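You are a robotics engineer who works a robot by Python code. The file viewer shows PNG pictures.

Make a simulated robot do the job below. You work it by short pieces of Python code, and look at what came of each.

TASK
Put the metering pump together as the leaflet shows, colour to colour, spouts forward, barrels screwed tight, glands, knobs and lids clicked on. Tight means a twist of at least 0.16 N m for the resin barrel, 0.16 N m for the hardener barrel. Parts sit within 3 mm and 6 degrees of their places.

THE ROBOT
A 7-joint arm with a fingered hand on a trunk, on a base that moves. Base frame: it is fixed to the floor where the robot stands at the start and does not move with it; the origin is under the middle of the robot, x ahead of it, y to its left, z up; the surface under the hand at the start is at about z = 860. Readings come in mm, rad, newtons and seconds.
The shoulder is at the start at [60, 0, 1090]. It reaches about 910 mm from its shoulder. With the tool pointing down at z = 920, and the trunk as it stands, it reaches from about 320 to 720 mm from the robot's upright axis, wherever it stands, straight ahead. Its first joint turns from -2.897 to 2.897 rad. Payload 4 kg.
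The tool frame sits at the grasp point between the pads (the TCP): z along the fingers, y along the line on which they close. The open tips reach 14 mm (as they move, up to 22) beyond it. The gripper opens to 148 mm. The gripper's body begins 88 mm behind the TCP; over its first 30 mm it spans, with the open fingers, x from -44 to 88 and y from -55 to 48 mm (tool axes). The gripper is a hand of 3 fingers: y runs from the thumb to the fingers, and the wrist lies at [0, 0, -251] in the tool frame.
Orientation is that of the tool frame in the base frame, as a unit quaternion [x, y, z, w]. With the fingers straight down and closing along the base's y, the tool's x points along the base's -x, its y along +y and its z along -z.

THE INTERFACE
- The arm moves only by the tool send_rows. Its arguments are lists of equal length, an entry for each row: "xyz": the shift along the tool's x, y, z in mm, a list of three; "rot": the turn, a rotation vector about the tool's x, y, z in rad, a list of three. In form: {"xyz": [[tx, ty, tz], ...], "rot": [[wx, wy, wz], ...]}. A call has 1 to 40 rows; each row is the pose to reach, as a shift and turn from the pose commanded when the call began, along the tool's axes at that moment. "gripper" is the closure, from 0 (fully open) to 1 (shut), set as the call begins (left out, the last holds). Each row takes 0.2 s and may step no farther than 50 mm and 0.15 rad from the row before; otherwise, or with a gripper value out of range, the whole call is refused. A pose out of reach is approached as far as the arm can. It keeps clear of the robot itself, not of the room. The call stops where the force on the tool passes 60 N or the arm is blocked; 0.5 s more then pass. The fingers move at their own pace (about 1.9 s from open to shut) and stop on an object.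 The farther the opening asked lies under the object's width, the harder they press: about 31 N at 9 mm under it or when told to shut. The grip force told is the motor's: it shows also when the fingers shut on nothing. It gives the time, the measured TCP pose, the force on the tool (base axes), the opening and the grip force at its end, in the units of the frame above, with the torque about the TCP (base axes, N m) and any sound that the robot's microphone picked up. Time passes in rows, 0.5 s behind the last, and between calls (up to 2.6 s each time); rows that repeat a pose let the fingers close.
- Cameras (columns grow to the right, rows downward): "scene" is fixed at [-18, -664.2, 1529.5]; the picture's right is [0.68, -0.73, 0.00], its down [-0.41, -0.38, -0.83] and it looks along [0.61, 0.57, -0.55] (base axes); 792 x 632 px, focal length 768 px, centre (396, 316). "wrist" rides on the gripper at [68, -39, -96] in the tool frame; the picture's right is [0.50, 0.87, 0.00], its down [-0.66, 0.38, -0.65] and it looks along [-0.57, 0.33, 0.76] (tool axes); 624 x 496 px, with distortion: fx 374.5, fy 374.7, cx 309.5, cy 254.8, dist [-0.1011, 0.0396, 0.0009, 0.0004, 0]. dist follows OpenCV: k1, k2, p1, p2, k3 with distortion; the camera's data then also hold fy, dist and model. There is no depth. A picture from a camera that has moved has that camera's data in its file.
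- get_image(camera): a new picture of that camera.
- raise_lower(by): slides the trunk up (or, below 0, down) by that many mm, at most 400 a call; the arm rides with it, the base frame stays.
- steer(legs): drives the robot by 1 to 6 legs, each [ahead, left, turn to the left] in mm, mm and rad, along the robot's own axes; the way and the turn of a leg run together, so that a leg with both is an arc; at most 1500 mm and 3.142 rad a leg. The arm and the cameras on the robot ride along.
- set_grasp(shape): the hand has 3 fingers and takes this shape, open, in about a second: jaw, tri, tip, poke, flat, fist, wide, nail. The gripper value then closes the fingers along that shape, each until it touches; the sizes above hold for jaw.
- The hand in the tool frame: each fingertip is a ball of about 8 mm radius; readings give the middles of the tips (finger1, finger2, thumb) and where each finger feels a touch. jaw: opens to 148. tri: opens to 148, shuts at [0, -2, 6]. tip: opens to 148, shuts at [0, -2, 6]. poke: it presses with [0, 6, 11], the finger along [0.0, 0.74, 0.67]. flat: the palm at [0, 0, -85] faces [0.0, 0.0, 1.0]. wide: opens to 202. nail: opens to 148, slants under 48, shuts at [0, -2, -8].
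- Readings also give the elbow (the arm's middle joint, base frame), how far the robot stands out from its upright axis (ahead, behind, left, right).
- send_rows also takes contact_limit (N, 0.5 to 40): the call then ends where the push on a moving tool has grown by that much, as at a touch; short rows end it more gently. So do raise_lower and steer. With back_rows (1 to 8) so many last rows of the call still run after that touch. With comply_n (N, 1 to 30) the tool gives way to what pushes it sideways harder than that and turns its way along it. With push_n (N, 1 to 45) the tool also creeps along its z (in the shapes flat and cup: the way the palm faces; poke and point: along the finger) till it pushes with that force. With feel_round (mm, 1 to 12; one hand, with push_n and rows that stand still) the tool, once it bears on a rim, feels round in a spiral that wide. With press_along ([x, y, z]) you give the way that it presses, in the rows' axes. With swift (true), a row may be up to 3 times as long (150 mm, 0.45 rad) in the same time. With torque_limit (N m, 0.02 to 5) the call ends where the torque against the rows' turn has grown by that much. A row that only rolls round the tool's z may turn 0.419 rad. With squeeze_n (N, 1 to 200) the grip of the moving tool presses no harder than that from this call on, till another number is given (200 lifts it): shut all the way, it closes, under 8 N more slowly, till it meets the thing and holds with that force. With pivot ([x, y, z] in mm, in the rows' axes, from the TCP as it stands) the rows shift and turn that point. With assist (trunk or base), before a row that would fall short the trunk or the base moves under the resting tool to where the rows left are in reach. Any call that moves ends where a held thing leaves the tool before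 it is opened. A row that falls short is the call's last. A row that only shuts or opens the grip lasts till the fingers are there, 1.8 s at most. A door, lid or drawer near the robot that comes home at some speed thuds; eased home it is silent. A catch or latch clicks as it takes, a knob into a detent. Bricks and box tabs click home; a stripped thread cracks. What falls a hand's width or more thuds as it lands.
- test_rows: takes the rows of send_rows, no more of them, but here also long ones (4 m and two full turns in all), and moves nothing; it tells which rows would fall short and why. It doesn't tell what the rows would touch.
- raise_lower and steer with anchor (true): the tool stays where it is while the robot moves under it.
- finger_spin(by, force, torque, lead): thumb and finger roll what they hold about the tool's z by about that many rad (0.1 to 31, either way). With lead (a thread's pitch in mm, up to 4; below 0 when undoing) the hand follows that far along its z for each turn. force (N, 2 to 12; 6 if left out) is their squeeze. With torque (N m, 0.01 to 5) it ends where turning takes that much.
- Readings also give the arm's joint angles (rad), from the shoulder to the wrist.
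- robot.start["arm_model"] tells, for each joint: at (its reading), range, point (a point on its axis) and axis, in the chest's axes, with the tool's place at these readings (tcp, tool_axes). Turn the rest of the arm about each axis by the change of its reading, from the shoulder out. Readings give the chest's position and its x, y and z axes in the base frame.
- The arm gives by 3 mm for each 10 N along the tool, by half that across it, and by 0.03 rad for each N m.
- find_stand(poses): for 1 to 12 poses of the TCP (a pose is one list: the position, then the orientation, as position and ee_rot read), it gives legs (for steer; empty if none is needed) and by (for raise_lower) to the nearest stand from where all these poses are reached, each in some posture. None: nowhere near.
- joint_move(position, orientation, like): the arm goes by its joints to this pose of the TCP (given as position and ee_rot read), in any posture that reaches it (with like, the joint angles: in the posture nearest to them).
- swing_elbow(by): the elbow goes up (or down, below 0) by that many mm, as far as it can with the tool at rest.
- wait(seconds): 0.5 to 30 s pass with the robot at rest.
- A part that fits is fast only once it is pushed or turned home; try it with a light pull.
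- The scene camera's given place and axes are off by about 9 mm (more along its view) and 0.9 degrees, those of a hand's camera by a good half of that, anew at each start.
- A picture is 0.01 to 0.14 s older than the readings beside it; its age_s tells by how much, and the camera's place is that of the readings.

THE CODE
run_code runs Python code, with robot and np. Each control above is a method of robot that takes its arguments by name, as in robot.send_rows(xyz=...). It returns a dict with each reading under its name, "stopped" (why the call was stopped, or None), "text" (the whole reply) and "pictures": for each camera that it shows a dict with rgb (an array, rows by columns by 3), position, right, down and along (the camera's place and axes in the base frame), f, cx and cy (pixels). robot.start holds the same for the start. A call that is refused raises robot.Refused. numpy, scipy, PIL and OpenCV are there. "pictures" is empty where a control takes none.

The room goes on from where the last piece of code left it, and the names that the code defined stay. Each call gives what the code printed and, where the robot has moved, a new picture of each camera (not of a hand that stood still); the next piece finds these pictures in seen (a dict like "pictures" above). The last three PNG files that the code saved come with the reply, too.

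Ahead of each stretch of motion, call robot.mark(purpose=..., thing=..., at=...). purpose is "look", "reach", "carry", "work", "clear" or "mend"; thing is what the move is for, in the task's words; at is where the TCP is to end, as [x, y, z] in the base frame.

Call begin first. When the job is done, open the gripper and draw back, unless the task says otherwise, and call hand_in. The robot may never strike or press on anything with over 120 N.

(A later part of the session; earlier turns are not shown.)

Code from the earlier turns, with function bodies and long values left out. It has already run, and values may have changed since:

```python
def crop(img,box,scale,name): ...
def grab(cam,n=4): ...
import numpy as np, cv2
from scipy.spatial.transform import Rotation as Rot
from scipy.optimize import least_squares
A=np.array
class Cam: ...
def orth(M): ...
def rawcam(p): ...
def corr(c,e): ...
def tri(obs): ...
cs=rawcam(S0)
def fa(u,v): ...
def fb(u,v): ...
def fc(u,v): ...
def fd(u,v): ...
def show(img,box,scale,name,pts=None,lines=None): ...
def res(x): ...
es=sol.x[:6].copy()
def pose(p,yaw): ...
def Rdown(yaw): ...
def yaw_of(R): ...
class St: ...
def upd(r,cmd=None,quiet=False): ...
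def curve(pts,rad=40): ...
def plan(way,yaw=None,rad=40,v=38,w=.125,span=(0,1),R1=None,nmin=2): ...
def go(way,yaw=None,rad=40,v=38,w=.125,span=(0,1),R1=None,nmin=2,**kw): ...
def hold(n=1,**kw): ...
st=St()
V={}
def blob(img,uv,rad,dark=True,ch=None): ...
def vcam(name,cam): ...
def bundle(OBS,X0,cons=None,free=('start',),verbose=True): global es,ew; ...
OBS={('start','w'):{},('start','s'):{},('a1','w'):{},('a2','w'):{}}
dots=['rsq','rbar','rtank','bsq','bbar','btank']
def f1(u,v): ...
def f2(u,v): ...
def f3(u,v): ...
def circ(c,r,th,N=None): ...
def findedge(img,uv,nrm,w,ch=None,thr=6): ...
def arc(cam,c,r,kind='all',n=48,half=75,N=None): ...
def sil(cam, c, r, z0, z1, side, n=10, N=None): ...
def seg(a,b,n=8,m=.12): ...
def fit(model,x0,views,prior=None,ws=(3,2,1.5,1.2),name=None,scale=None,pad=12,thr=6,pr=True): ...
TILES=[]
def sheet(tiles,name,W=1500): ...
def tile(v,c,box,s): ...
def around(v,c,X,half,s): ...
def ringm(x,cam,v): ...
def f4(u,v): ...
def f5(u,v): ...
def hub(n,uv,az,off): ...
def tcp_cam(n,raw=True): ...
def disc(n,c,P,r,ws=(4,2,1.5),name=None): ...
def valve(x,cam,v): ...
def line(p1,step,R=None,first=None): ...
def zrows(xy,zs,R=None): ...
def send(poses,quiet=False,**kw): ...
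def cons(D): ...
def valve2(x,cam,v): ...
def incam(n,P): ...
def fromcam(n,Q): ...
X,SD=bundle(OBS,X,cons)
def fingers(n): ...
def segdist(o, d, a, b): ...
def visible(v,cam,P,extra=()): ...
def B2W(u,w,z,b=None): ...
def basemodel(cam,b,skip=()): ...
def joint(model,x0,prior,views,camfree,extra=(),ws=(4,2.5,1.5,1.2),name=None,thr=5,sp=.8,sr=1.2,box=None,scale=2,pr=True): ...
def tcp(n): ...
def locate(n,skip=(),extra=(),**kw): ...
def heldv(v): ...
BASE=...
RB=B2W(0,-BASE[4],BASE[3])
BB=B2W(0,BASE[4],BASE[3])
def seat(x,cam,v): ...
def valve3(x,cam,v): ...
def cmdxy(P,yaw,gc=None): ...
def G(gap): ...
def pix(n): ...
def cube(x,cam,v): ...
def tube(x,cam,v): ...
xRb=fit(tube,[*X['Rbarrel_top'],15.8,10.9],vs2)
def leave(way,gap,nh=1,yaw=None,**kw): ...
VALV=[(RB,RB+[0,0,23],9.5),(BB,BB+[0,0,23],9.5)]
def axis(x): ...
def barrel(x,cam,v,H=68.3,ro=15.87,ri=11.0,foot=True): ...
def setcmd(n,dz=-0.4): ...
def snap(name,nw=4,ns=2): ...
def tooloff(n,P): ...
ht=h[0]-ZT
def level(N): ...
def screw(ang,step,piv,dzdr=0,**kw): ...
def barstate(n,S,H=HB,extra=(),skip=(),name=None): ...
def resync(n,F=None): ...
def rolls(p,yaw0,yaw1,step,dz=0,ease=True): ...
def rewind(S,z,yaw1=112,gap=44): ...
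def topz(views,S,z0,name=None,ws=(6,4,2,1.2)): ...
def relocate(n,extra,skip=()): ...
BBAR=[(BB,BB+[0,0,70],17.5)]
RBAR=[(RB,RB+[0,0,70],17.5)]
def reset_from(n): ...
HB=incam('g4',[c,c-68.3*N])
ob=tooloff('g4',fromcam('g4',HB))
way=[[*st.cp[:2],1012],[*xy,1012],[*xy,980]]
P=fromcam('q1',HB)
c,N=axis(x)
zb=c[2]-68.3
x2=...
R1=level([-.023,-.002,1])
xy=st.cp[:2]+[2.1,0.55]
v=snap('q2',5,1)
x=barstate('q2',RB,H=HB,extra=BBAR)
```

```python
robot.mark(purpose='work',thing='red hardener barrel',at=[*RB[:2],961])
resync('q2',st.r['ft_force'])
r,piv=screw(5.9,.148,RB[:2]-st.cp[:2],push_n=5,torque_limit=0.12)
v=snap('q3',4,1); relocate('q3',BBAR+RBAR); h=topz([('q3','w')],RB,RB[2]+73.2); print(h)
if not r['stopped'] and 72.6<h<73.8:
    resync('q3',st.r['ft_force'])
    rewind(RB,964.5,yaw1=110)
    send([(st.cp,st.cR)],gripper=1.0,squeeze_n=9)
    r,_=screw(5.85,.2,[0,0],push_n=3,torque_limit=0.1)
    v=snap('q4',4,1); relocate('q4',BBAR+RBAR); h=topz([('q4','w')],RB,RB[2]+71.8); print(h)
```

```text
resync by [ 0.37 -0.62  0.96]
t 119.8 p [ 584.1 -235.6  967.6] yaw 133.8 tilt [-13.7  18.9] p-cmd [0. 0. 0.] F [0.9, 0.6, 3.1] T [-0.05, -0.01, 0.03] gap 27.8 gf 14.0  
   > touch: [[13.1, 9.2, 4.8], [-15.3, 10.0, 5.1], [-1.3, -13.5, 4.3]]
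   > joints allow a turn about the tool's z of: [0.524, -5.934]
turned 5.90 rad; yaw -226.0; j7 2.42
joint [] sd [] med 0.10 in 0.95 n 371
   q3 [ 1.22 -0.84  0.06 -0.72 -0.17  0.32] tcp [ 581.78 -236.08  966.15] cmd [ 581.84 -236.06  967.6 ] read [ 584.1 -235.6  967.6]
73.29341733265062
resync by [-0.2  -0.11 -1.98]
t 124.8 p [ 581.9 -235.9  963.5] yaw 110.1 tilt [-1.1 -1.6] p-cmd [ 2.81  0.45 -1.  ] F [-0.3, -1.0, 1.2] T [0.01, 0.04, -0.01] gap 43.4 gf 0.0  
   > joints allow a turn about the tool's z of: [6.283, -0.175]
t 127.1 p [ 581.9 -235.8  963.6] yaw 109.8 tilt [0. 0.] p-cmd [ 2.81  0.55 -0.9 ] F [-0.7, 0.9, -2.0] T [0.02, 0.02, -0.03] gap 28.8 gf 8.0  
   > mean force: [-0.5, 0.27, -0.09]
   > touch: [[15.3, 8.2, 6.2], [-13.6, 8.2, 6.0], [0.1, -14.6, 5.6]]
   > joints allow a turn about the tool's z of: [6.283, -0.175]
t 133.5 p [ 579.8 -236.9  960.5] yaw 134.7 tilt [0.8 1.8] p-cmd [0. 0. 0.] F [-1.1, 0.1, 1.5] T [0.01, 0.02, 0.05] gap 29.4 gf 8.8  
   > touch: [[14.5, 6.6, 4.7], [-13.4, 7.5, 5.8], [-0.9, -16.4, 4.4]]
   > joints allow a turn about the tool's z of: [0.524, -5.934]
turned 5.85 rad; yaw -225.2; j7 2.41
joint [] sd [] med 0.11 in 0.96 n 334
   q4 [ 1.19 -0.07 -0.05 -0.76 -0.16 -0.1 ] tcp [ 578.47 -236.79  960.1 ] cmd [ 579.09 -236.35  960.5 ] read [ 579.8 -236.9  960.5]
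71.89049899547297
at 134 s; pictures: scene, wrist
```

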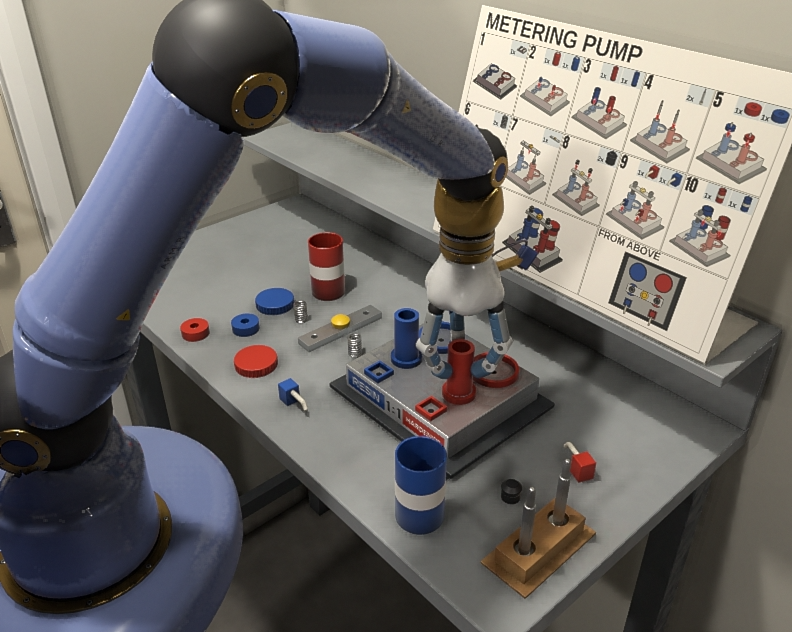

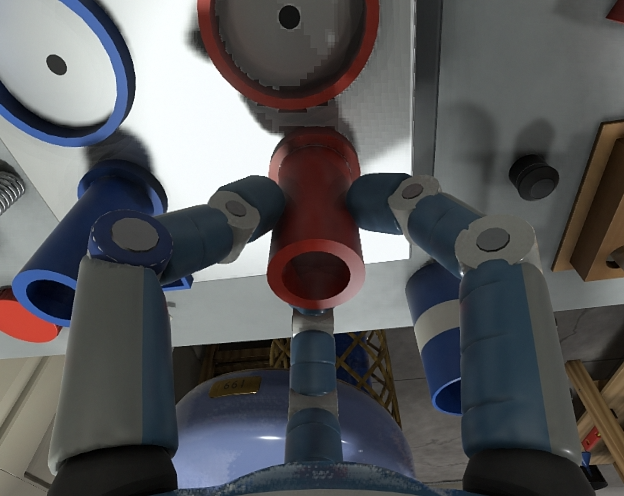

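```python
resync('q4',st.r['ft_force'])
rewind(RB,963,yaw1=105)
send([(st.cp,st.cR)],gripper=1.0,squeeze_n=9)
r,_=screw(5.75,.2,[0,0],push_n=3,torque_limit=0.1)
v=snap('q5',4,1); relocate('q5',BBAR+RBAR); h=topz([('q5','w')],RB,RB[2]+70.5); print(h)
if not r['stopped']:
    resync('q5',st.r['ft_force'])
    rewind(RB,962,yaw1=-40)
    send([(st.cp,st.cR)],gripper=1.0,squeeze_n=18)
    r,_=screw(3.2,.1,[0,0],push_n=3,torque_limit=0.17)
    v=snap('q6',4,2); relocate('q6',BBAR+RBAR); h=topz([('q6','w')],RB,RB[2]+70.2); print(h)
```

```text
resync by [-0.45 -0.45 -0.45]
t 137.6 p [ 582.  -234.2  961.6] yaw 104.8 tilt [-1.6  1.2] p-cmd [ 2.91  2.15 -1.4 ] F [-0.9, -0.4, -0.1] T [0.0, -0.03, 0.01] gap 44.2 gf 0.0  
   > joints allow a turn about the tool's z of: [6.283, -0.175]
t 138.9 p [ 580.4 -234.4  961.5] yaw 104.7 tilt [-1.6  1.2] p-cmd [ 1.31  1.95 -1.5 ] F [-0.5, -0.4, -0.8] T [-0.02, 0.03, -0.03] gap 30.3 gf 6.0  
   > mean force: [-0.25, -0.35, 0.35]
   > touch: [[14.4, 7.5, 5.8], [-13.8, 8.3, 5.5], [-1.5, -15.1, 5.2]]
   > joints allow a turn about the tool's z of: [6.283, -0.175]
t 145.1 p [ 580.4 -235.7  958.6] yaw 135.2 tilt [-3.7  1.5] p-cmd [0. 0. 0.] F [-2.2, -2.4, 1.0] T [-0.05, 0.02, 0.05] gap 30.3 gf 9.2  
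   > touch: [[13.7, 7.7, 4.9], [-13.4, 8.1, 4.9], [0.0, -15.2, 5.3]]
   > joints allow a turn about the tool's z of: [0.524, -5.934]
turned 5.75 rad; yaw -224.5; j7 2.40
joint [] sd [] med 0.11 in 0.95 n 331
   q5 [ 1.29  0.36  1.07 -0.1  -0.09 -1.6 ] tcp [ 579.05 -236.47  958.92] cmd [ 579.09 -236.35  958.6 ] read [ 580.4 -235.7  958.6]
70.5625849775821
resync by [0.3  0.24 0.42]
t 148.0 p [ 580.4 -236.3  962. ] yaw -40.2 tilt [ 1.2 -2.6] p-cmd [1.31 0.05 0.  ] F [0.7, 0.3, -0.7] T [0.04, -0.02, 0.01] gap 43.7 gf 0.1  
   > joints allow a turn about the tool's z of: [3.84, -2.793]
t 149.5 p [ 579.5 -234.4  960.4] yaw -40.3 tilt [-1.9  0.7] p-cmd [ 0.41  1.95 -1.6 ] F [-1.9, -0.5, 0.2] T [-0.02, -0.03, -0.05] gap 28.3 gf 18.3  
   > mean force: [-0.57, -0.12, 0.15]
   > touch: [[13.0, 6.0, 5.3], [-11.8, 9.4, 4.7], [-1.2, -16.2, 5.3]]
   > joints allow a turn about the tool's z of: [3.84, -2.793]
t 153.4 p [ 579.  -235.8  961.1] yaw -126.8 tilt [-1.8  3.6] p-cmd [0. 0. 0.] F [0.3, -1.1, 1.7] T [0.03, 0.0, 0.17] gap 28.0 gf 18.0 STOP: stopped in row 16: the torque grew by the amount asked; the commanded pose is now the measured one
   > touch: [[14.2, 6.6, 5.6], [-12.1, 8.7, 4.7], [0.3, -14.9, 5.3]]
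   > joints allow a turn about the tool's z of: [2.269, -4.189]
   > stopped in row 16: the torque grew by the amount asked; the commanded pose is now the measured one
turned 1.51 rad; yaw -126.8; j7 0.99
joint [] sd [] med 0.13 in 0.95 n 299
   q6 [-0.07  0.89  0.01 -0.47 -1.    0.24] tcp [ 579.74 -236.46  959.71] cmd [ 579.09 -236.35  961.1 ] read [ 579.  -235.8  961.1]
70.02258377945452
at 153 s; pictures: scene, wrist
```

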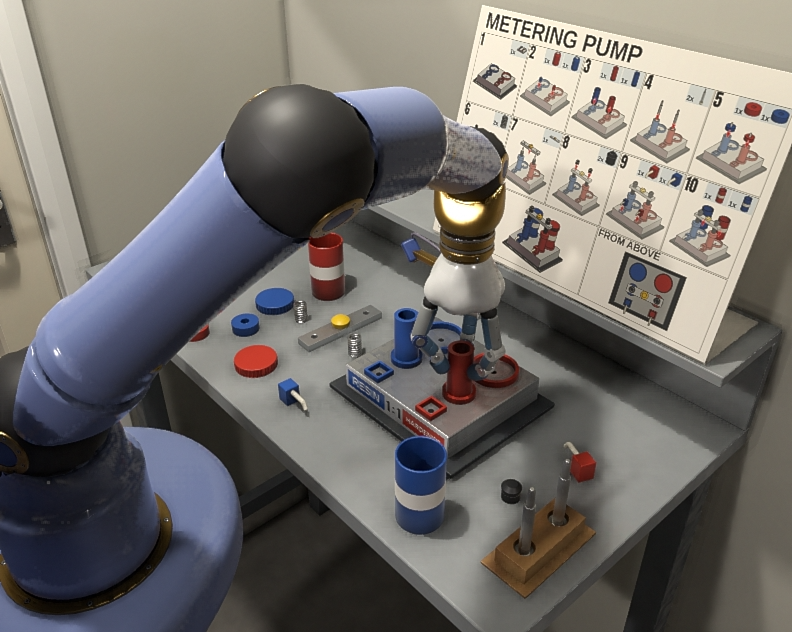

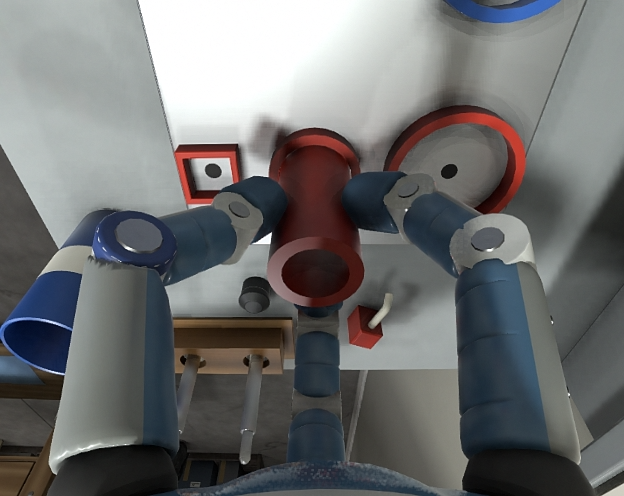

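```python
reset_from('q6')
P=[(st.cp,Rot.from_rotvec([0,0,-a]).as_matrix()@st.cR) for a in(.02,.04,.04,.04)]
r=send(P); st.yaw=yaw_of(st.cR); print(st.yaw)
```

```text
t 155.0 p [ 579.2 -235.7  960.9] yaw -128.3 tilt [2.7 3.5] p-cmd [-0.54  0.76  1.19] F [0.6, 1.1, 2.6] T [0.01, 0.02, 0.21] gap 28.0 gf 17.7  
   > mean force: [0.34, -0.03, 0.72]
   > touch: [[14.2, 6.3, 4.6], [-13.1, 8.8, 4.4], [0.6, -16.2, 4.7]]
   > joints allow a turn about the tool's z of: [2.269, -4.363]
-128.96635013347594
at 155 s; pictures: scene, wrist
```

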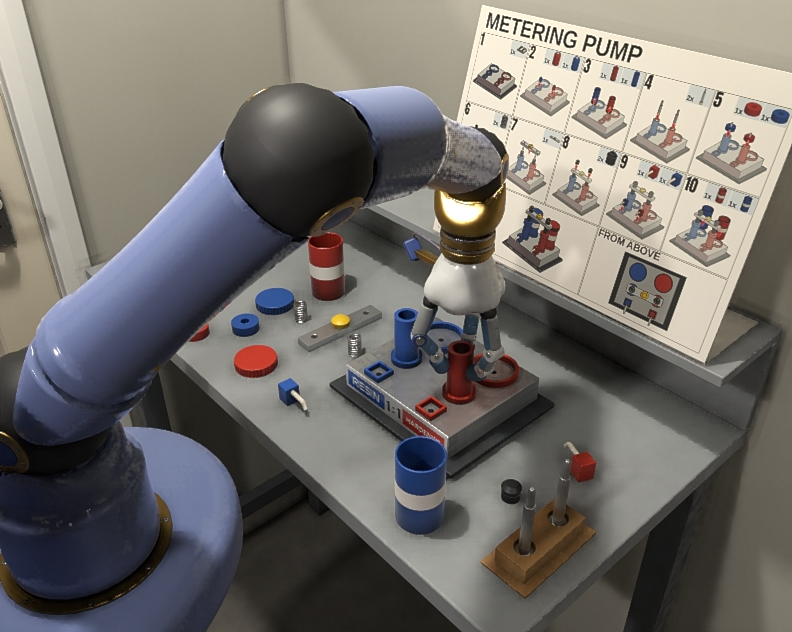

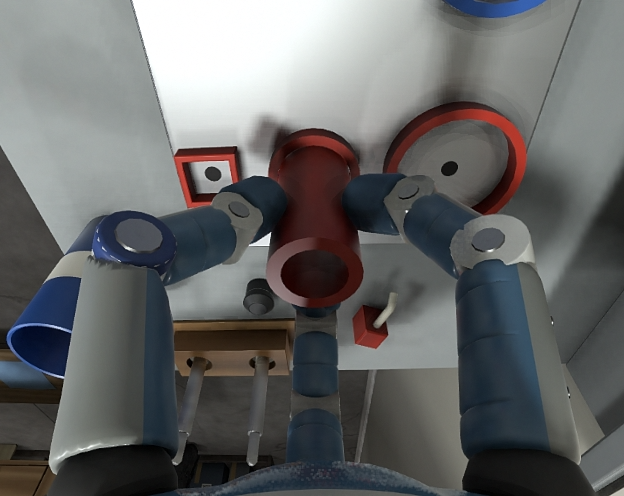

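```python
P=[(st.cp,Rot.from_rotvec([0,0,-a]).as_matrix()@st.cR) for a in(.025,.045,.045)]
r=send(P); st.yaw=yaw_of(st.cR)
v=snap('q7',6,4); relocate('q7',BBAR+RBAR); print(topz([('q7','w')],RB,RB[2]+70.2))
sheet([tile('q7','w',(160,300,320,480),5),tile('q7','s',(480,440,610,600),5)],'a.png')
sheet([tile('a1','w',(80,0,200,90),6),tile('a3','w',(150,280,310,480),4),tile('a2','w',(60,60,230,220),4)],'b.png')
```

```text
t 155.6 p [ 579.4 -235.7  961. ] yaw -131.0 tilt [2.8 3.5] p-cmd [-0.34  0.76  1.29] F [-0.6, -0.5, 1.6] T [0.02, 0.0, 0.29] gap 28.1 gf 18.1  
   > touch: [[13.4, 7.5, 4.7], [-13.0, 8.6, 5.6], [0.4, -16.7, 4.9]]
   > joints allow a turn about the tool's z of: [2.269, -4.363]
joint [] sd [] med 0.13 in 0.98 n 260
   q7 [-0.08 -0.51  0.26 -0.45 -1.5   0.96] tcp [ 580.11 -236.54  959.58] cmd [ 579.74 -236.46  959.71] read [ 579.4 -235.7  961. ]
70.11200037098001
at 156 s; pictures: scene, wrist, a.png, b.png
```

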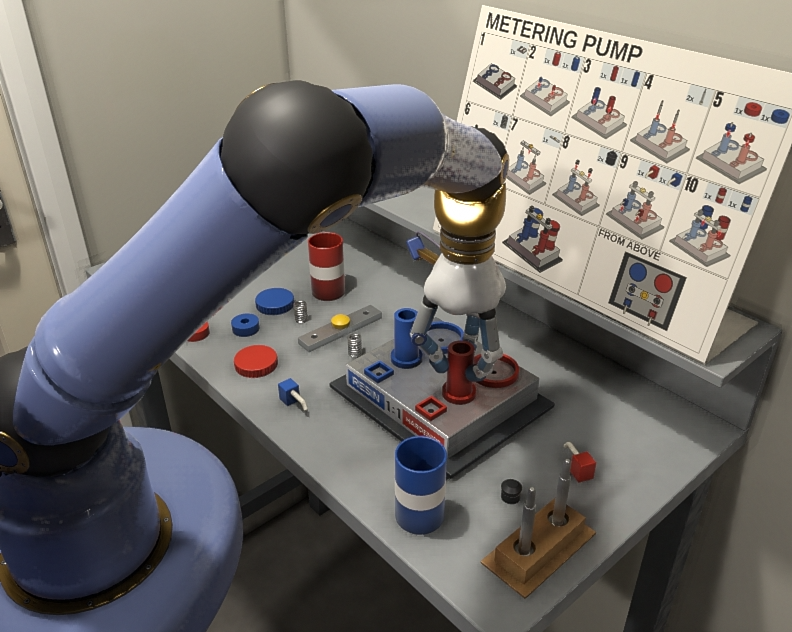

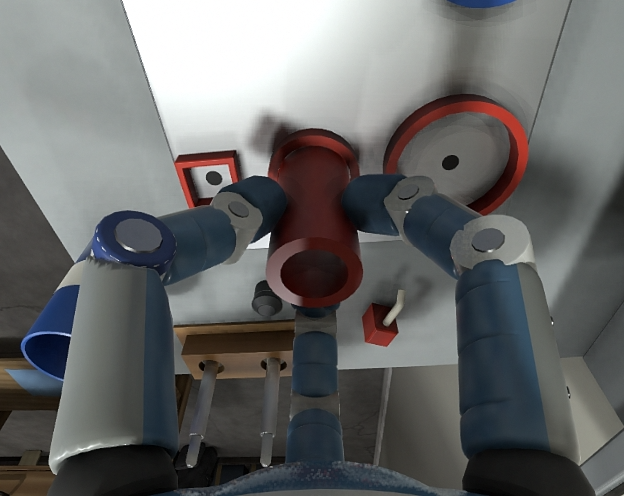

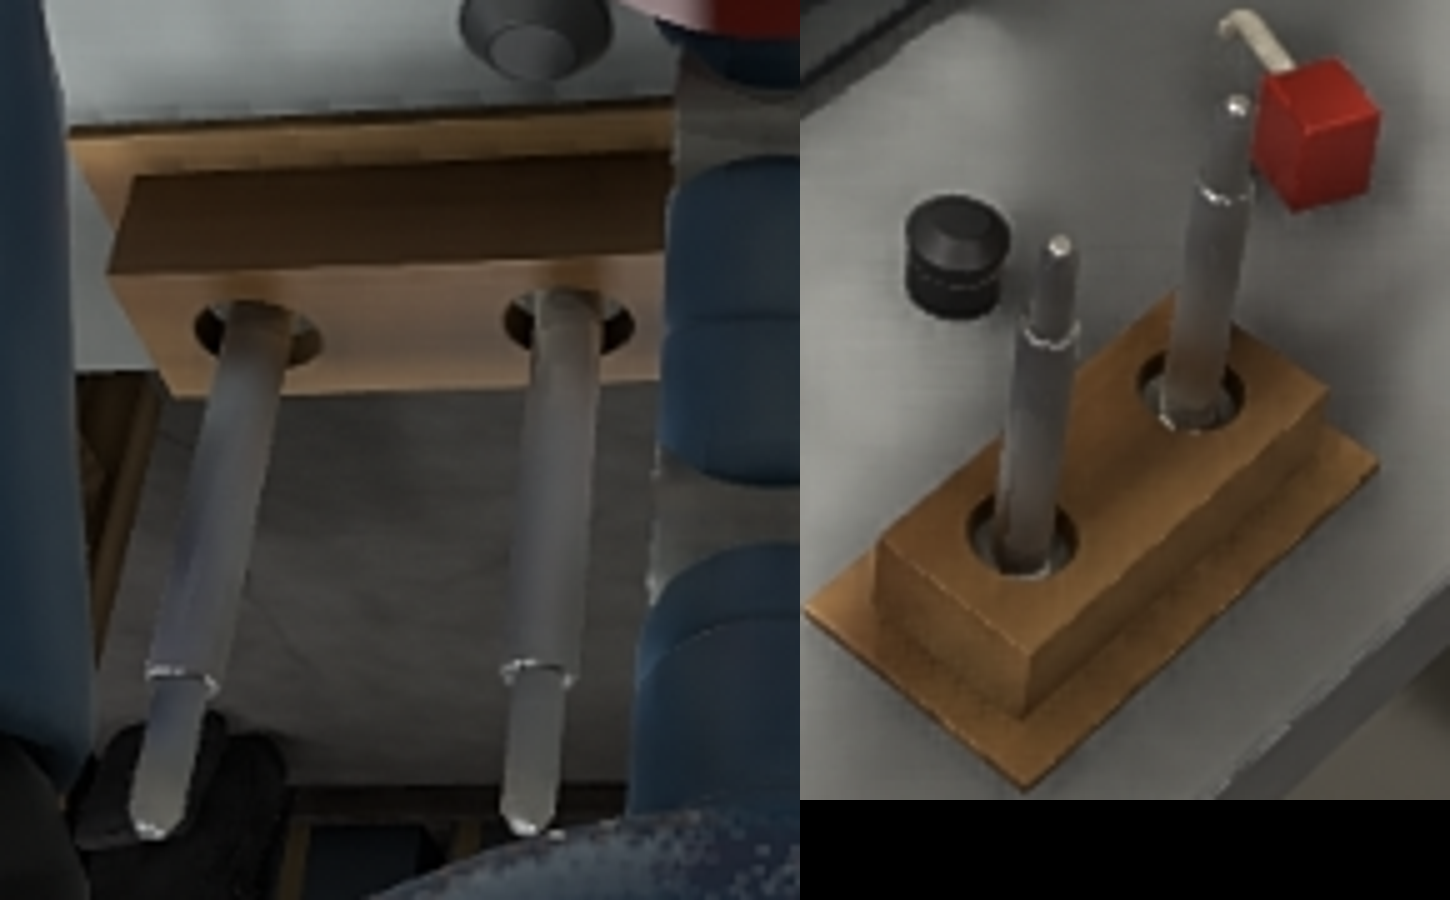

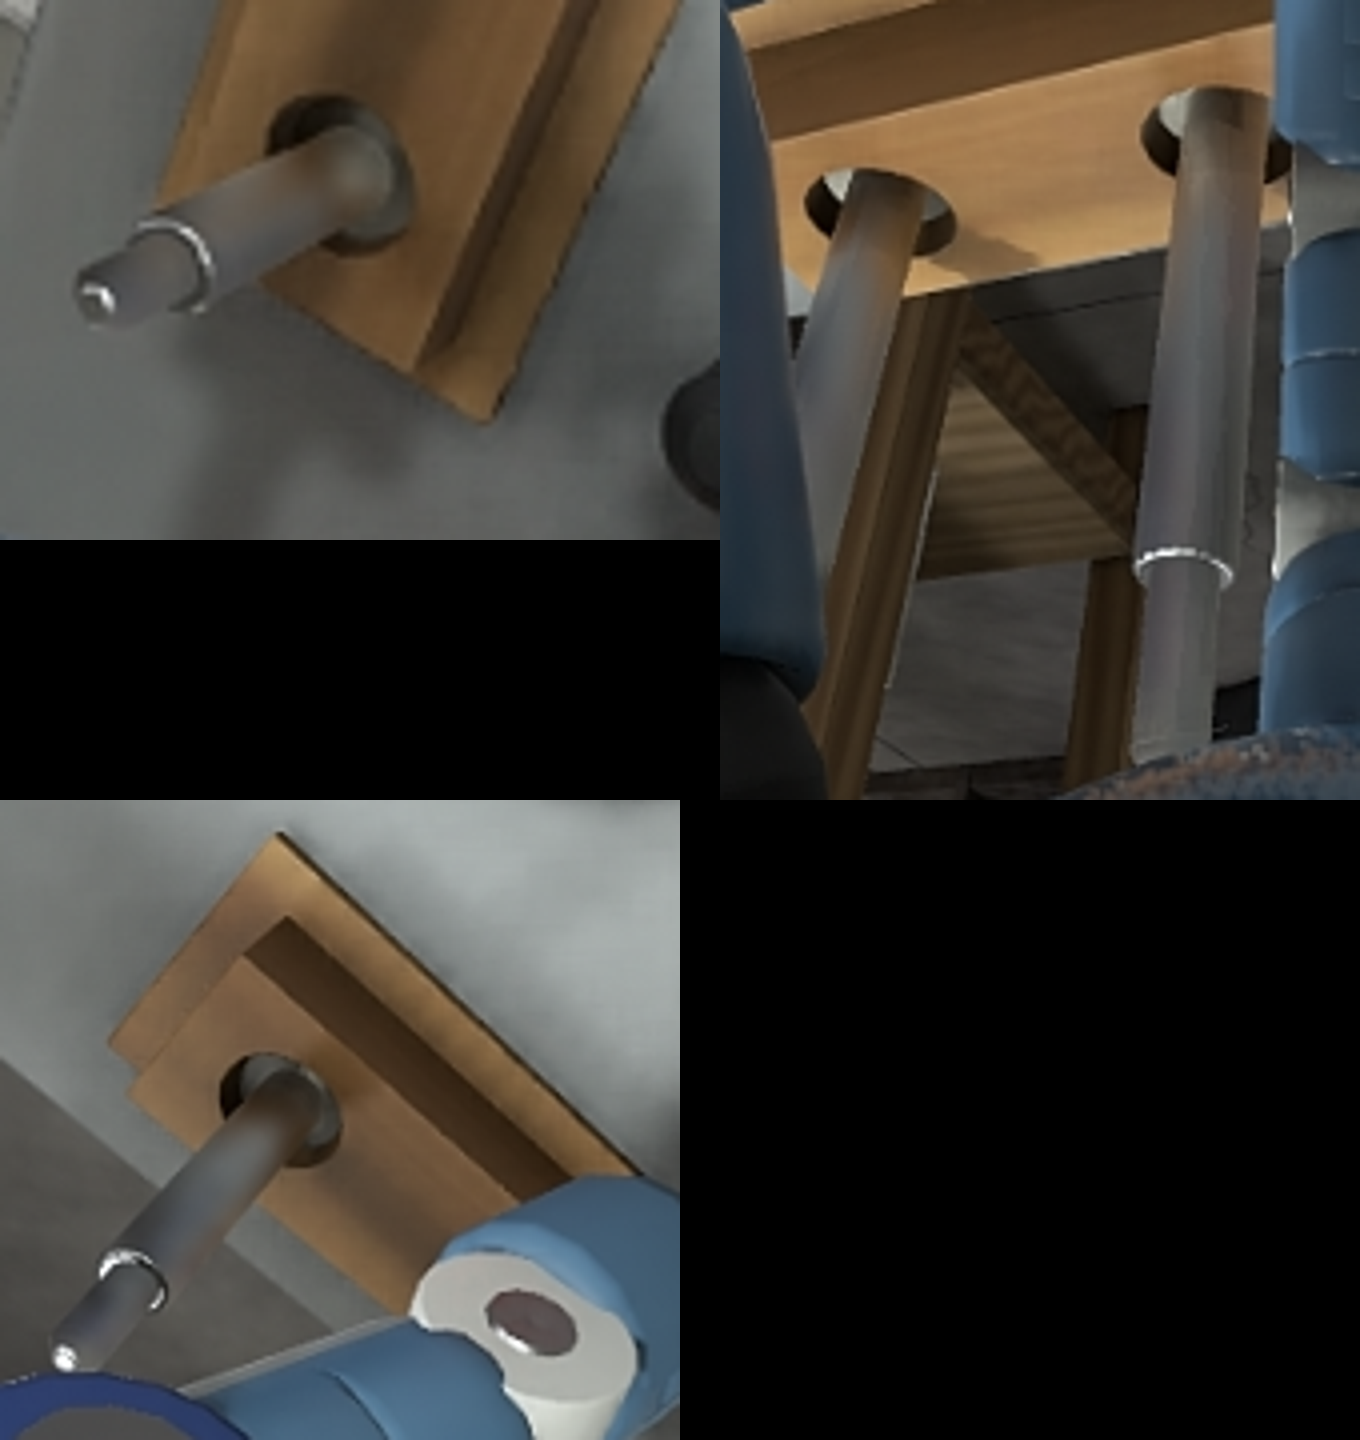

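```python
# refine the scene camera against the base model and the triangulated points
def scene_refine():
    global es
    v=('start','s'); img=V['start']['s']['rgb']
    pts=[k for k in OBS['start','s'] if sum(k in o for key,o in OBS.items() if key[1]=='w')>=2 and k not in dots]
    for w in(2,1.5,1.2):
        c=corr(cs,es); Ls=basemodel(c,BASE); Q=[];Nn=[];OK=[]
        for L in Ls:
            uv=c.proj(L); t=np.gradient(uv,axis=0); t/=np.linalg.norm(t,axis=1)[:,None]; nr=np.stack([t[:,1],-t[:,0]],1)
            q,ok=findedge(img,uv,nr,w); Q.append(q);Nn.append(nr);OK.append(ok)
        Q,Nn,OK,PP=np.vstack(Q),np.vstack(Nn),np.concatenate(OK),np.vstack(Ls); e0=es.copy()
        def res(e):
            c=corr(cs,e); return np.r_[((c.proj(PP)-Q)*Nn).sum(1)[OK]/.6,((c.proj([X[k] for k in pts])-A([OBS['start','s'][k][:2] for k in pts]))/.5).ravel(),(e-e0)/[3,3,3,3,3,3]]
        s=least_squares(res,es,loss='cauchy'); es=s.x
    print(es,np.median(np.abs(s.fun))*.6)
print(es); scene_refine()
cq=vcam('q7','w'); c1=vcam('q7','s'); ca1=vcam('a1','w'); ca2=vcam('a2','w')
def w7(u,v): return (160+u/5,300+v/5)
def s7(u,v): return (480+(u-800)/5,440+v/5)
PL={}
for k,(a,b,c) in dict(Atip=((152,832),(1060,244),(66,1357)),Ash=((184,680),(1051,332),(133,1282)),Ahole=((258,333),(1023,536),(281,1110))).items():
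    PL[k],e=tri([(cq,w7(*a)),(c1,s7(*b)),(ca2,(60+c[0]/4,60+(c[1]-800)/4))]); print(k,PL[k],A(e))
for k,(a,b,c) in dict(Btip=((527,828),(1237,104),(97,298)),Bsh=((538,676),(1226,188),(172,265)),Bhole=((569,320),(1190,392),(340,175))).items():
    PL[k],e=tri([(cq,w7(*a)),(c1,s7(*b)),(ca1,(80+c[0]/6,c[1]/6))]); print(k,PL[k],A(e))
def rodm(x,cam,v):
    c,N=axis([x[0],x[1],950,x[2],x[3]])
    return [sil(cam,c,x[4],893,945,1,14,N),sil(cam,c,x[4],893,945,-1,14,N),sil(cam,c,x[5],953,964,1,5,N),sil(cam,c,x[5],953,964,-1,5,N)]
xB=fit(rodm,[*PL['Bsh'][:2],0,0,6,4],[('q7','w'),('q7','s'),('a1','w'),('a3','w')],thr=3)
xA=fit(rodm,[*PL['Ash'][:2],0,0,6,4],[('q7','w'),('q7','s'),('a2','w')],thr=3)
sheet([tile('start','s',(625,85,715,180),10)],'a.png')
```

```text
[ 7.97 13.35  1.95 -6.27  8.71 10.12]
[ 8.45 13.19  1.15 -6.56  8.37 12.07] 0.17446125047111083
Atip [ 453.95 -420.84  967.14] [0.26 0.27 0.45]
Ash [ 453.57 -421.93  944.19] [0.06 0.17 0.18]
Ahole [ 453.78 -421.21  882.8 ] [0.2  0.34 0.35]
Btip [ 509.41 -426.17  966.92] [0.24 0.27 0.37]
Bsh [ 509.5  -426.47  944.43] [0.29 0.42 0.48]
Bhole [ 509.64 -426.24  882.56] [0.15 0.18 0.28]
fit [ 509.72 -426.16    0.93   -0.04    6.01    4.  ] sd [0.05 0.06 1.4  1.91 0.03 0.04] med 0.13 in 0.91 n 141
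fit [ 453.96 -421.07    1.04    0.46    5.96    4.  ] sd [0.05 0.12 1.58 3.7  0.03 0.05] med 0.12 in 0.90 n 105
at 156 s; pictures: a.png
```

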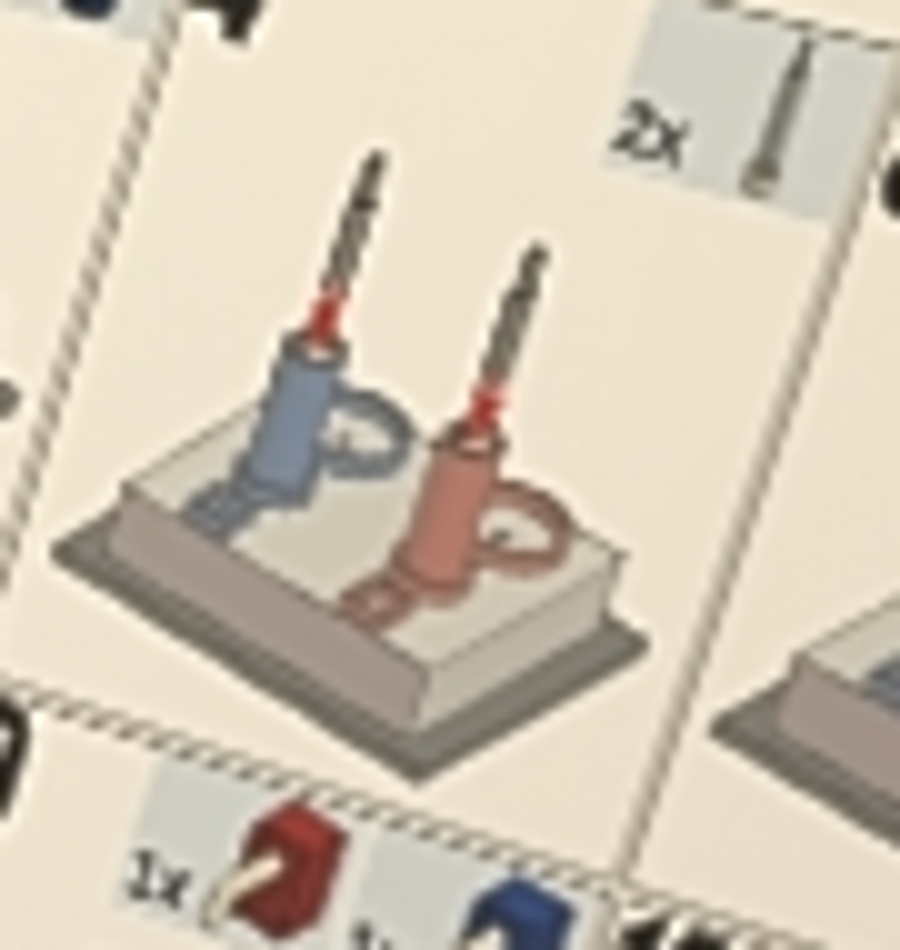

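```python
resync('q7',[0,0,0])
robot.mark(purpose='clear',thing='red hardener barrel',at=[*RB[:2],1005])
send([(st.cp,st.cR)],gripper=G(46),quiet=True)
xy=cmdxy(xB,-155,[-0.6,-0.2])
robot.mark(purpose='reach',thing='plunger',at=[*xy,941])
go([[*st.cp[:2],1025],[*xy,1025],[*xy,984]],yaw=-155,rad=[28,30],span=(.15,.85))
v=snap('d1',5,2)
print(st.r['joint angles'],st.r['elbow'])
x=fit(rodm,xB,[('d1','w')],prior=[2,2,1,1,.05,.05],thr=3,name='a.png',scale=5); print(x-xB)
c=vcam('d1','w'); show(v['w']['rgb'],(230,90,400,300),4,'b.png',c.proj([PL['Btip'],PL['Bsh'],PL['Bhole'],PL['Atip'],X['knob2']]))
```

```text
resync by [ 0.38 -0.08  0.27]
t 159.4 p [ 510.6 -426.1  981.3] yaw -154.9 tilt [7.8 1.7] p-cmd [ 0.25 -0.01 -2.7 ] F [0.0, 0.5, -0.3] T [0.0, 0.01, -0.01] gap 45.9 gf 0.1  
   > joints allow a turn about the tool's z of: [2.269, -4.189]
[-1.679, -0.745, -2.026, 1.667, -0.705, 1.197, 0.958] [206.2, -349.7, 1323.5]
fit [ 509.51 -426.7     0.5     0.18    6.      4.  ] sd [0.4  0.6  1.03 1.02 0.04 0.04] med 0.09 in 0.97 n 37
[-0.21 -0.54 -0.43  0.22 -0.   -0.  ]
at 159 s; pictures: scene, wrist, a.png, b.png
```

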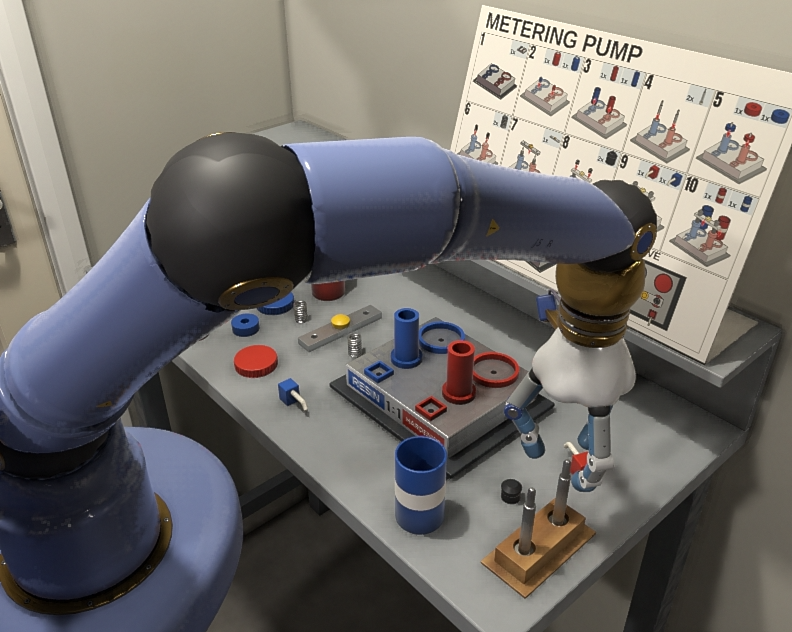

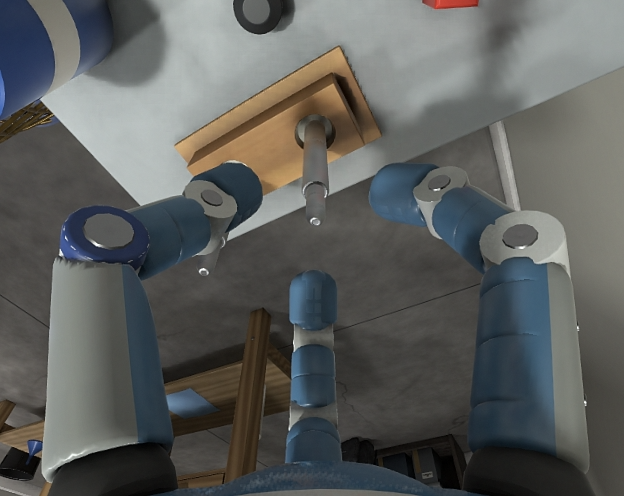

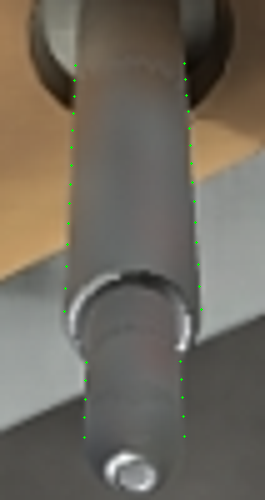

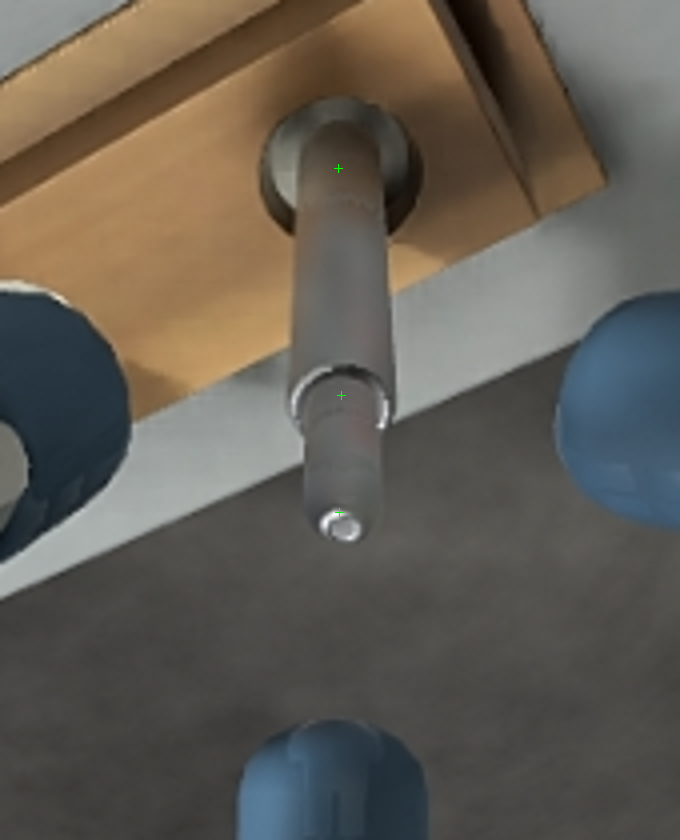

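```python
xy=cmdxy([509.55,-426.5],-155,[-0.6,-0.2])
send(zrows(xy,[977,964,951,944,941]),quiet=True,gripper=G(26))
send(zrows(xy,[941]),gripper=1.0,squeeze_n=12)
print(st.r['fingertips'])
v=snap('g5',5,2)
xy2=cmdxy(RB,-100,[-0.6,-0.2])
robot.mark(purpose='carry',thing='plunger',at=[*xy2,1008])
P=zrows(xy,[945,953,965,980])
c0=st.cp.copy(); st.cp=P[-1][0]; P+=plan([[*xy,1085],[*xy2,1085],[*xy2,1066]],yaw=-100,rad=[70,15],span=(.1,.9)); st.cp=c0
send(P); st.yaw=-100
v=snap('r1',6,4)
sheet([tile('g5','w',(250,100,380,340),4),tile('r1','w',(250,100,380,340),4),around('r1','s',RB+[0,0,120],70,6)],'a.png')
```

```text
t 162.2 p [ 510.  -426.3  940.3] yaw -154.9 tilt [7.8 1.7] p-cmd [-0.18  0.13 -0.7 ] F [-0.5, -0.1, 0.7] T [0.0, 0.0, -0.03] gap 5.7 gf 12.1  
   > mean force: [-0.17, -0.02, 0.18]
   > touch: [[4.9, 3.4, 5.0], [-4.6, 4.1, 6.4], [0.5, -3.8, 5.3]]
   > joints allow a turn about the tool's z of: [2.269, -4.189]
[[10.9, 5.9, 6.0], [-11.1, 5.7, 5.4], [0.4, -9.0, 6.8]]
t 165.9 p [ 580.7 -235.9 1064.7] yaw -100.1 tilt [0.2 2.8] p-cmd [ 1.31 -0.11 -1.3 ] F [0.6, 0.6, -0.7] T [-0.02, 0.05, 0.02] gap 6.7 gf 11.5  
   > touch: [[4.8, 4.1, 5.9], [-5.5, 4.9, 4.6], [-0.1, -3.8, 6.6]]
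   > joints allow a turn about the tool's z of: [2.793, -3.84]
at 166 s; pictures: scene, wrist, a.png
```

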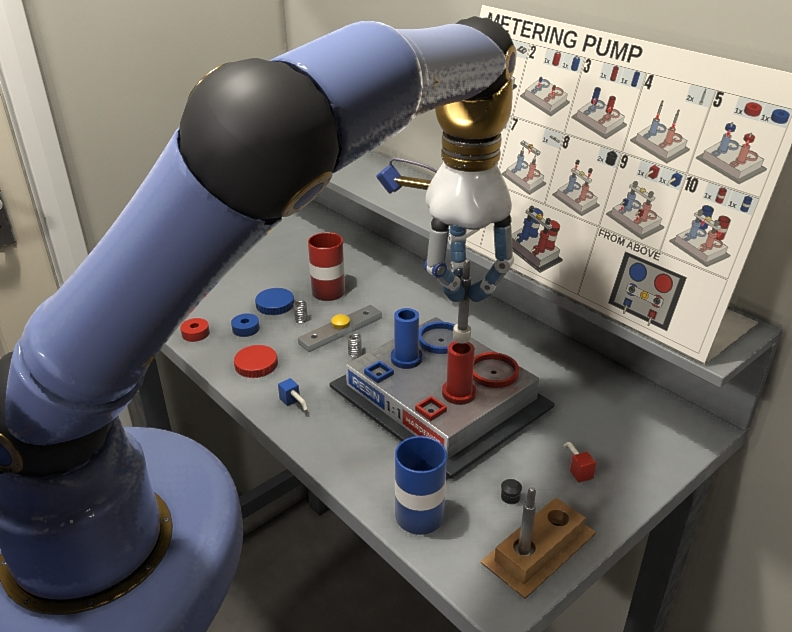

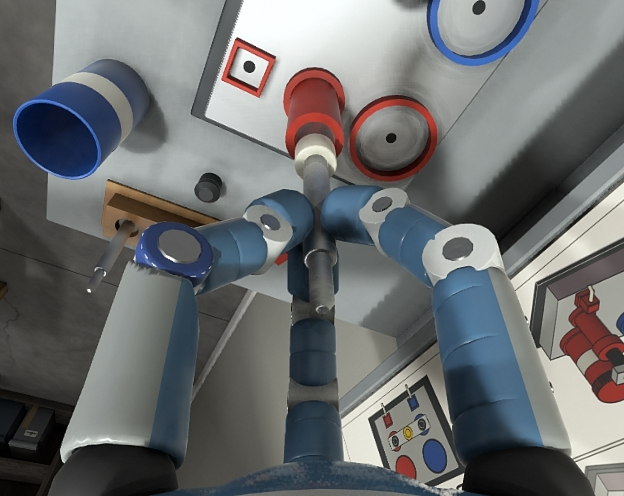

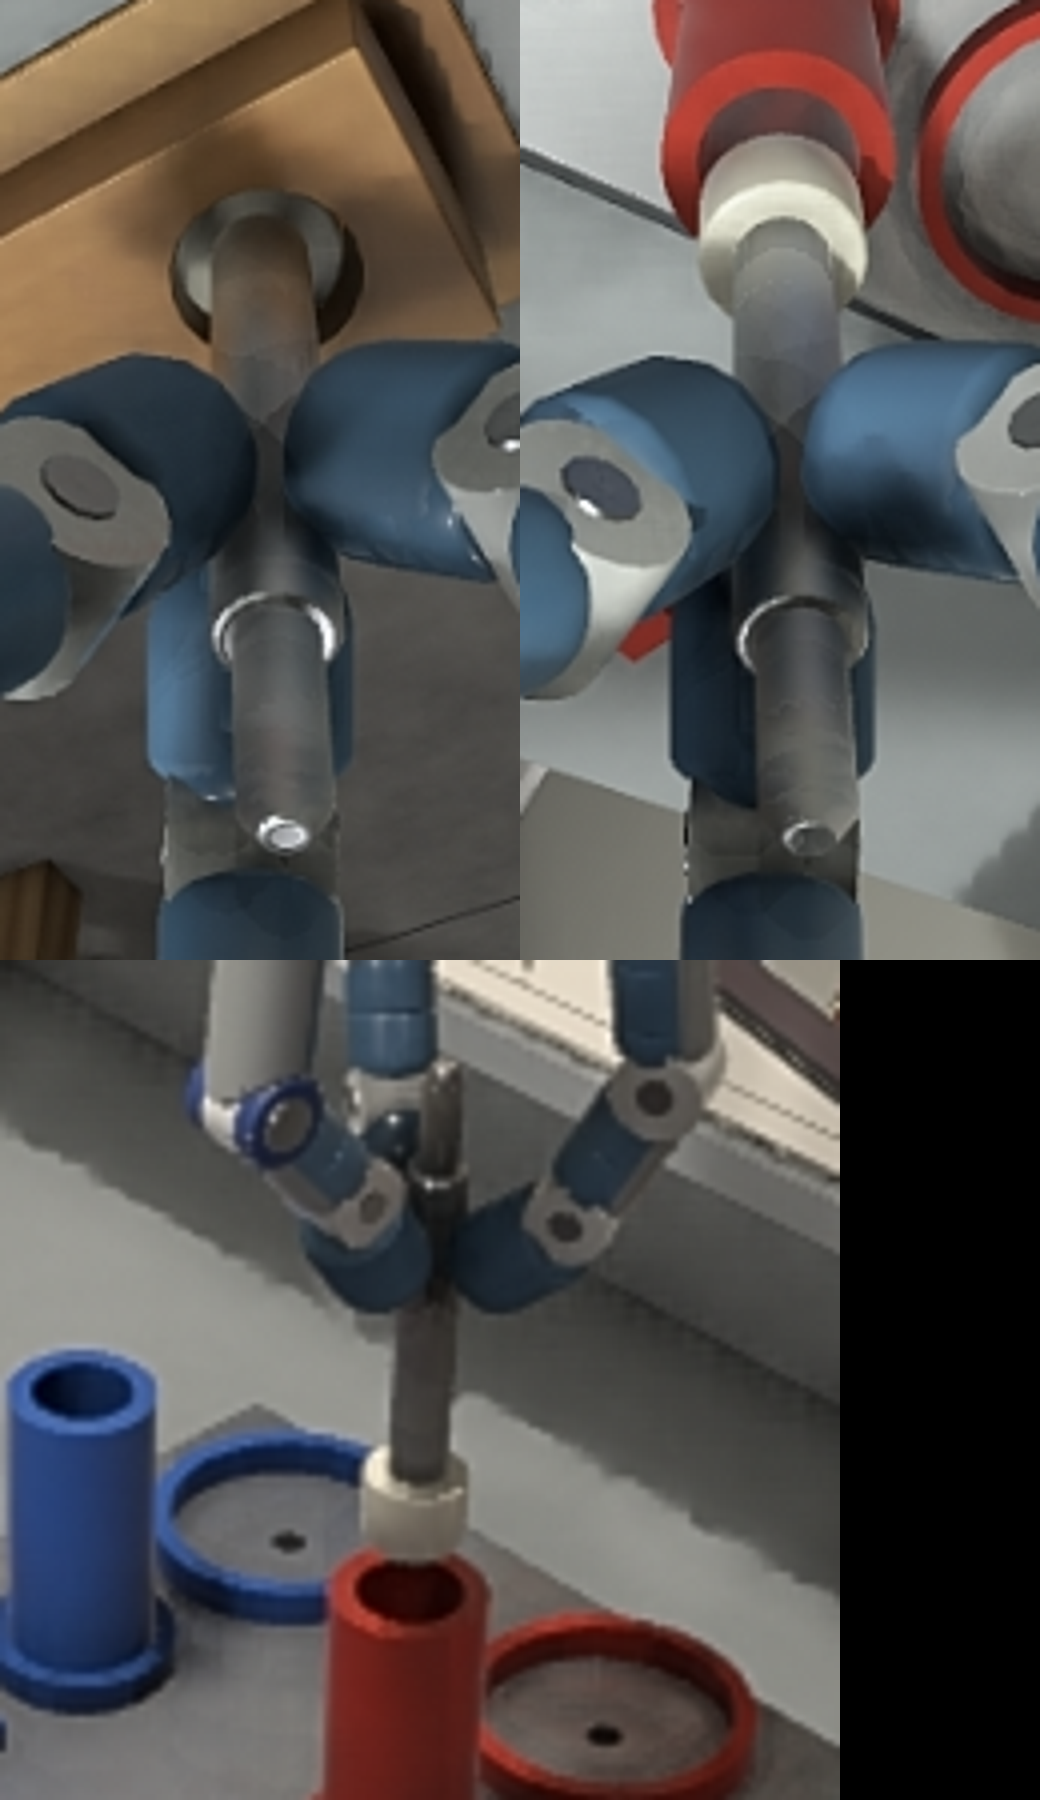

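```python
ZTOP=BASE[3]+70.15
def barrels(cam,which='rb',top=True,z1=None):
    L=[]
    for k,S in(('r',RB),('b',BB)):
        if k not in which: continue
        c=A([S[0],S[1],ZTOP])
        if top: L+=[arc(cam,c,15.9,n=72),arc(cam,c,11.0,n=60)]
        L+=[sil(cam,c,15.9,920,z1 or ZTOP-3,1,12),sil(cam,c,15.9,920,z1 or ZTOP-3,-1,12)]
    return L
def locate2(n,more,extra,skip=('rbarin','bbarin'),sp=.9,ws=(5,3,1.5,1.2),**kw):
    joint(lambda x,cam,v:basemodel(cam,BASE,skip)+more(cam),np.zeros(0),np.zeros(0),[(n,'w')],[n],extra,sp=sp,ws=ws,**kw)
BODY=[(S+[0,0,5],S+[0,0,58],14.5) for S in(RB,BB)]
f0=st.cp+[0,0,-79]
locate2('r1',barrels,BODY+[(f0+[0,0,5],f0+[0,0,105],12)])
def plung(x,cam,v):
    f,N=axis(x); rp,hp,sh=x[5:8]
    L=[arc(cam,f,rp,'near',N=N,n=60,half=80),arc(cam,f+N*hp,rp,(-120,120),N=N,n=60),sil(cam,f,rp,f[2]+2,f[2]+hp-2,1,4,N),sil(cam,f,rp,f[2]+2,f[2]+hp-2,-1,4,N)]
    L+=[sil(cam,f,6,f[2]+hp+9,f[2]+sh-2,s,24,N) for s in(1,-1)]+[sil(cam,f,4,f[2]+sh+7,f[2]+sh+18,s,8,N) for s in(1,-1)]
    L+=[arc(cam,f+N*hp,6,'near',N=N,n=30,half=70)]
    return L
xs=fit(lambda x,cam,v:[arc(cam,[x[0],x[1],ZTOP],15.9,'near',half=100),sil(cam,[x[0],x[1],ZTOP],15.9,920,970,1),sil(cam,[x[0],x[1],ZTOP],15.9,920,970,-1),arc(cam,[x[0],x[1],ZTOP],11)],RB[:2],[('r1','s')]); print('scene bias',xs-RB[:2])
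x=joint(plung,[*f0,0,0,10.3,14,82],[3,3,3,30,30,.5,2,0],[('r1','w'),('r1','s')],[],name='a.png',scale=4,thr=3)
xp=x.copy(); print(x[:3]-[*RB[:2],ZTOP])
```

```text
joint [] sd [] med 0.10 in 0.95 n 593
   r1 [-0.09 -1.22  0.24  1.71 -0.93  0.09] tcp [ 579.24 -235.17 1064.61] cmd [ 579.39 -235.79 1066.  ] read [ 580.7 -235.9 1064.7]
fit [ 579.3  -236.46] sd [0.13 0.12] med 0.21 in 0.85 n 86
scene bias [ 0.21 -0.11]
joint [ 579.17 -235.99  989.92   19.93   -4.95   10.32   14.03] sd [0.04 0.05 0.12 0.72 1.33 0.03 0.14] med 0.19 in 0.83 n 251
[ 0.08  0.36 14.11]
at 166 s; pictures: a.png
```

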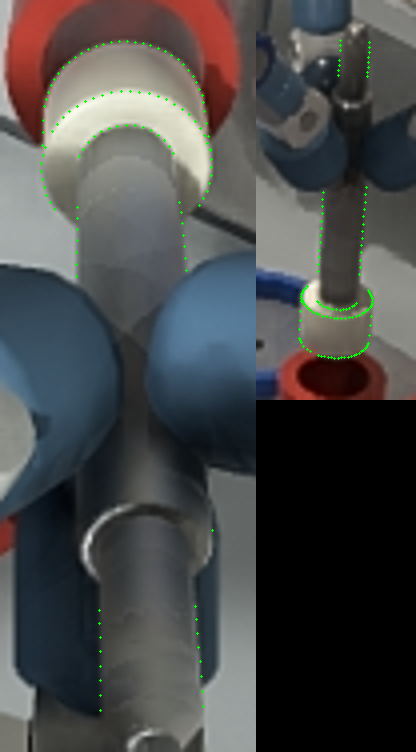

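```python
R1=level([.020,-.005,1]); xy=st.cp[:2]+[-1.49,-0.21]
zs=[1062,1058,1055,1053,1051.5,1050,1048]+list(np.arange(1044,1009,-4.5))+list(np.arange(1009,1000,-1.5))
r=send(zrows(xy,zs,R1),contact_limit=3); print(st.cp)
v=snap('r2',4,2)
sheet([tile('r2','w',(230,110,400,340),4),around('r2','s',RB+[0,0,90],60,6)],'a.png')
```

```text
t 170.3 p [ 577.3 -235.5 1006.2] yaw -100.1 tilt [ -3.  -18.2] p-cmd [0. 0. 0.] F [-0.3, -0.5, 1.4] T [-0.02, -0.03, 0.01] gap 7.1 gf 11.9 STOP: stopped in row 20: the force on the tool changed by as much as was asked; the commanded pose now lies on the row's line, as far along as the tool got
   > touch: [[4.8, 4.5, 5.2], [-6.3, 5.2, 4.1], [0.0, -2.3, 4.3]]
   > joints allow a turn about the tool's z of: [2.793, -3.84]
   > stopped in row 20: the force on the tool changed by as much as was asked; the commanded pose now lies on the row's line, as far along as the tool got
[ 577.9 -236.  1006.2]
at 170 s; pictures: scene, wrist, a.png
```

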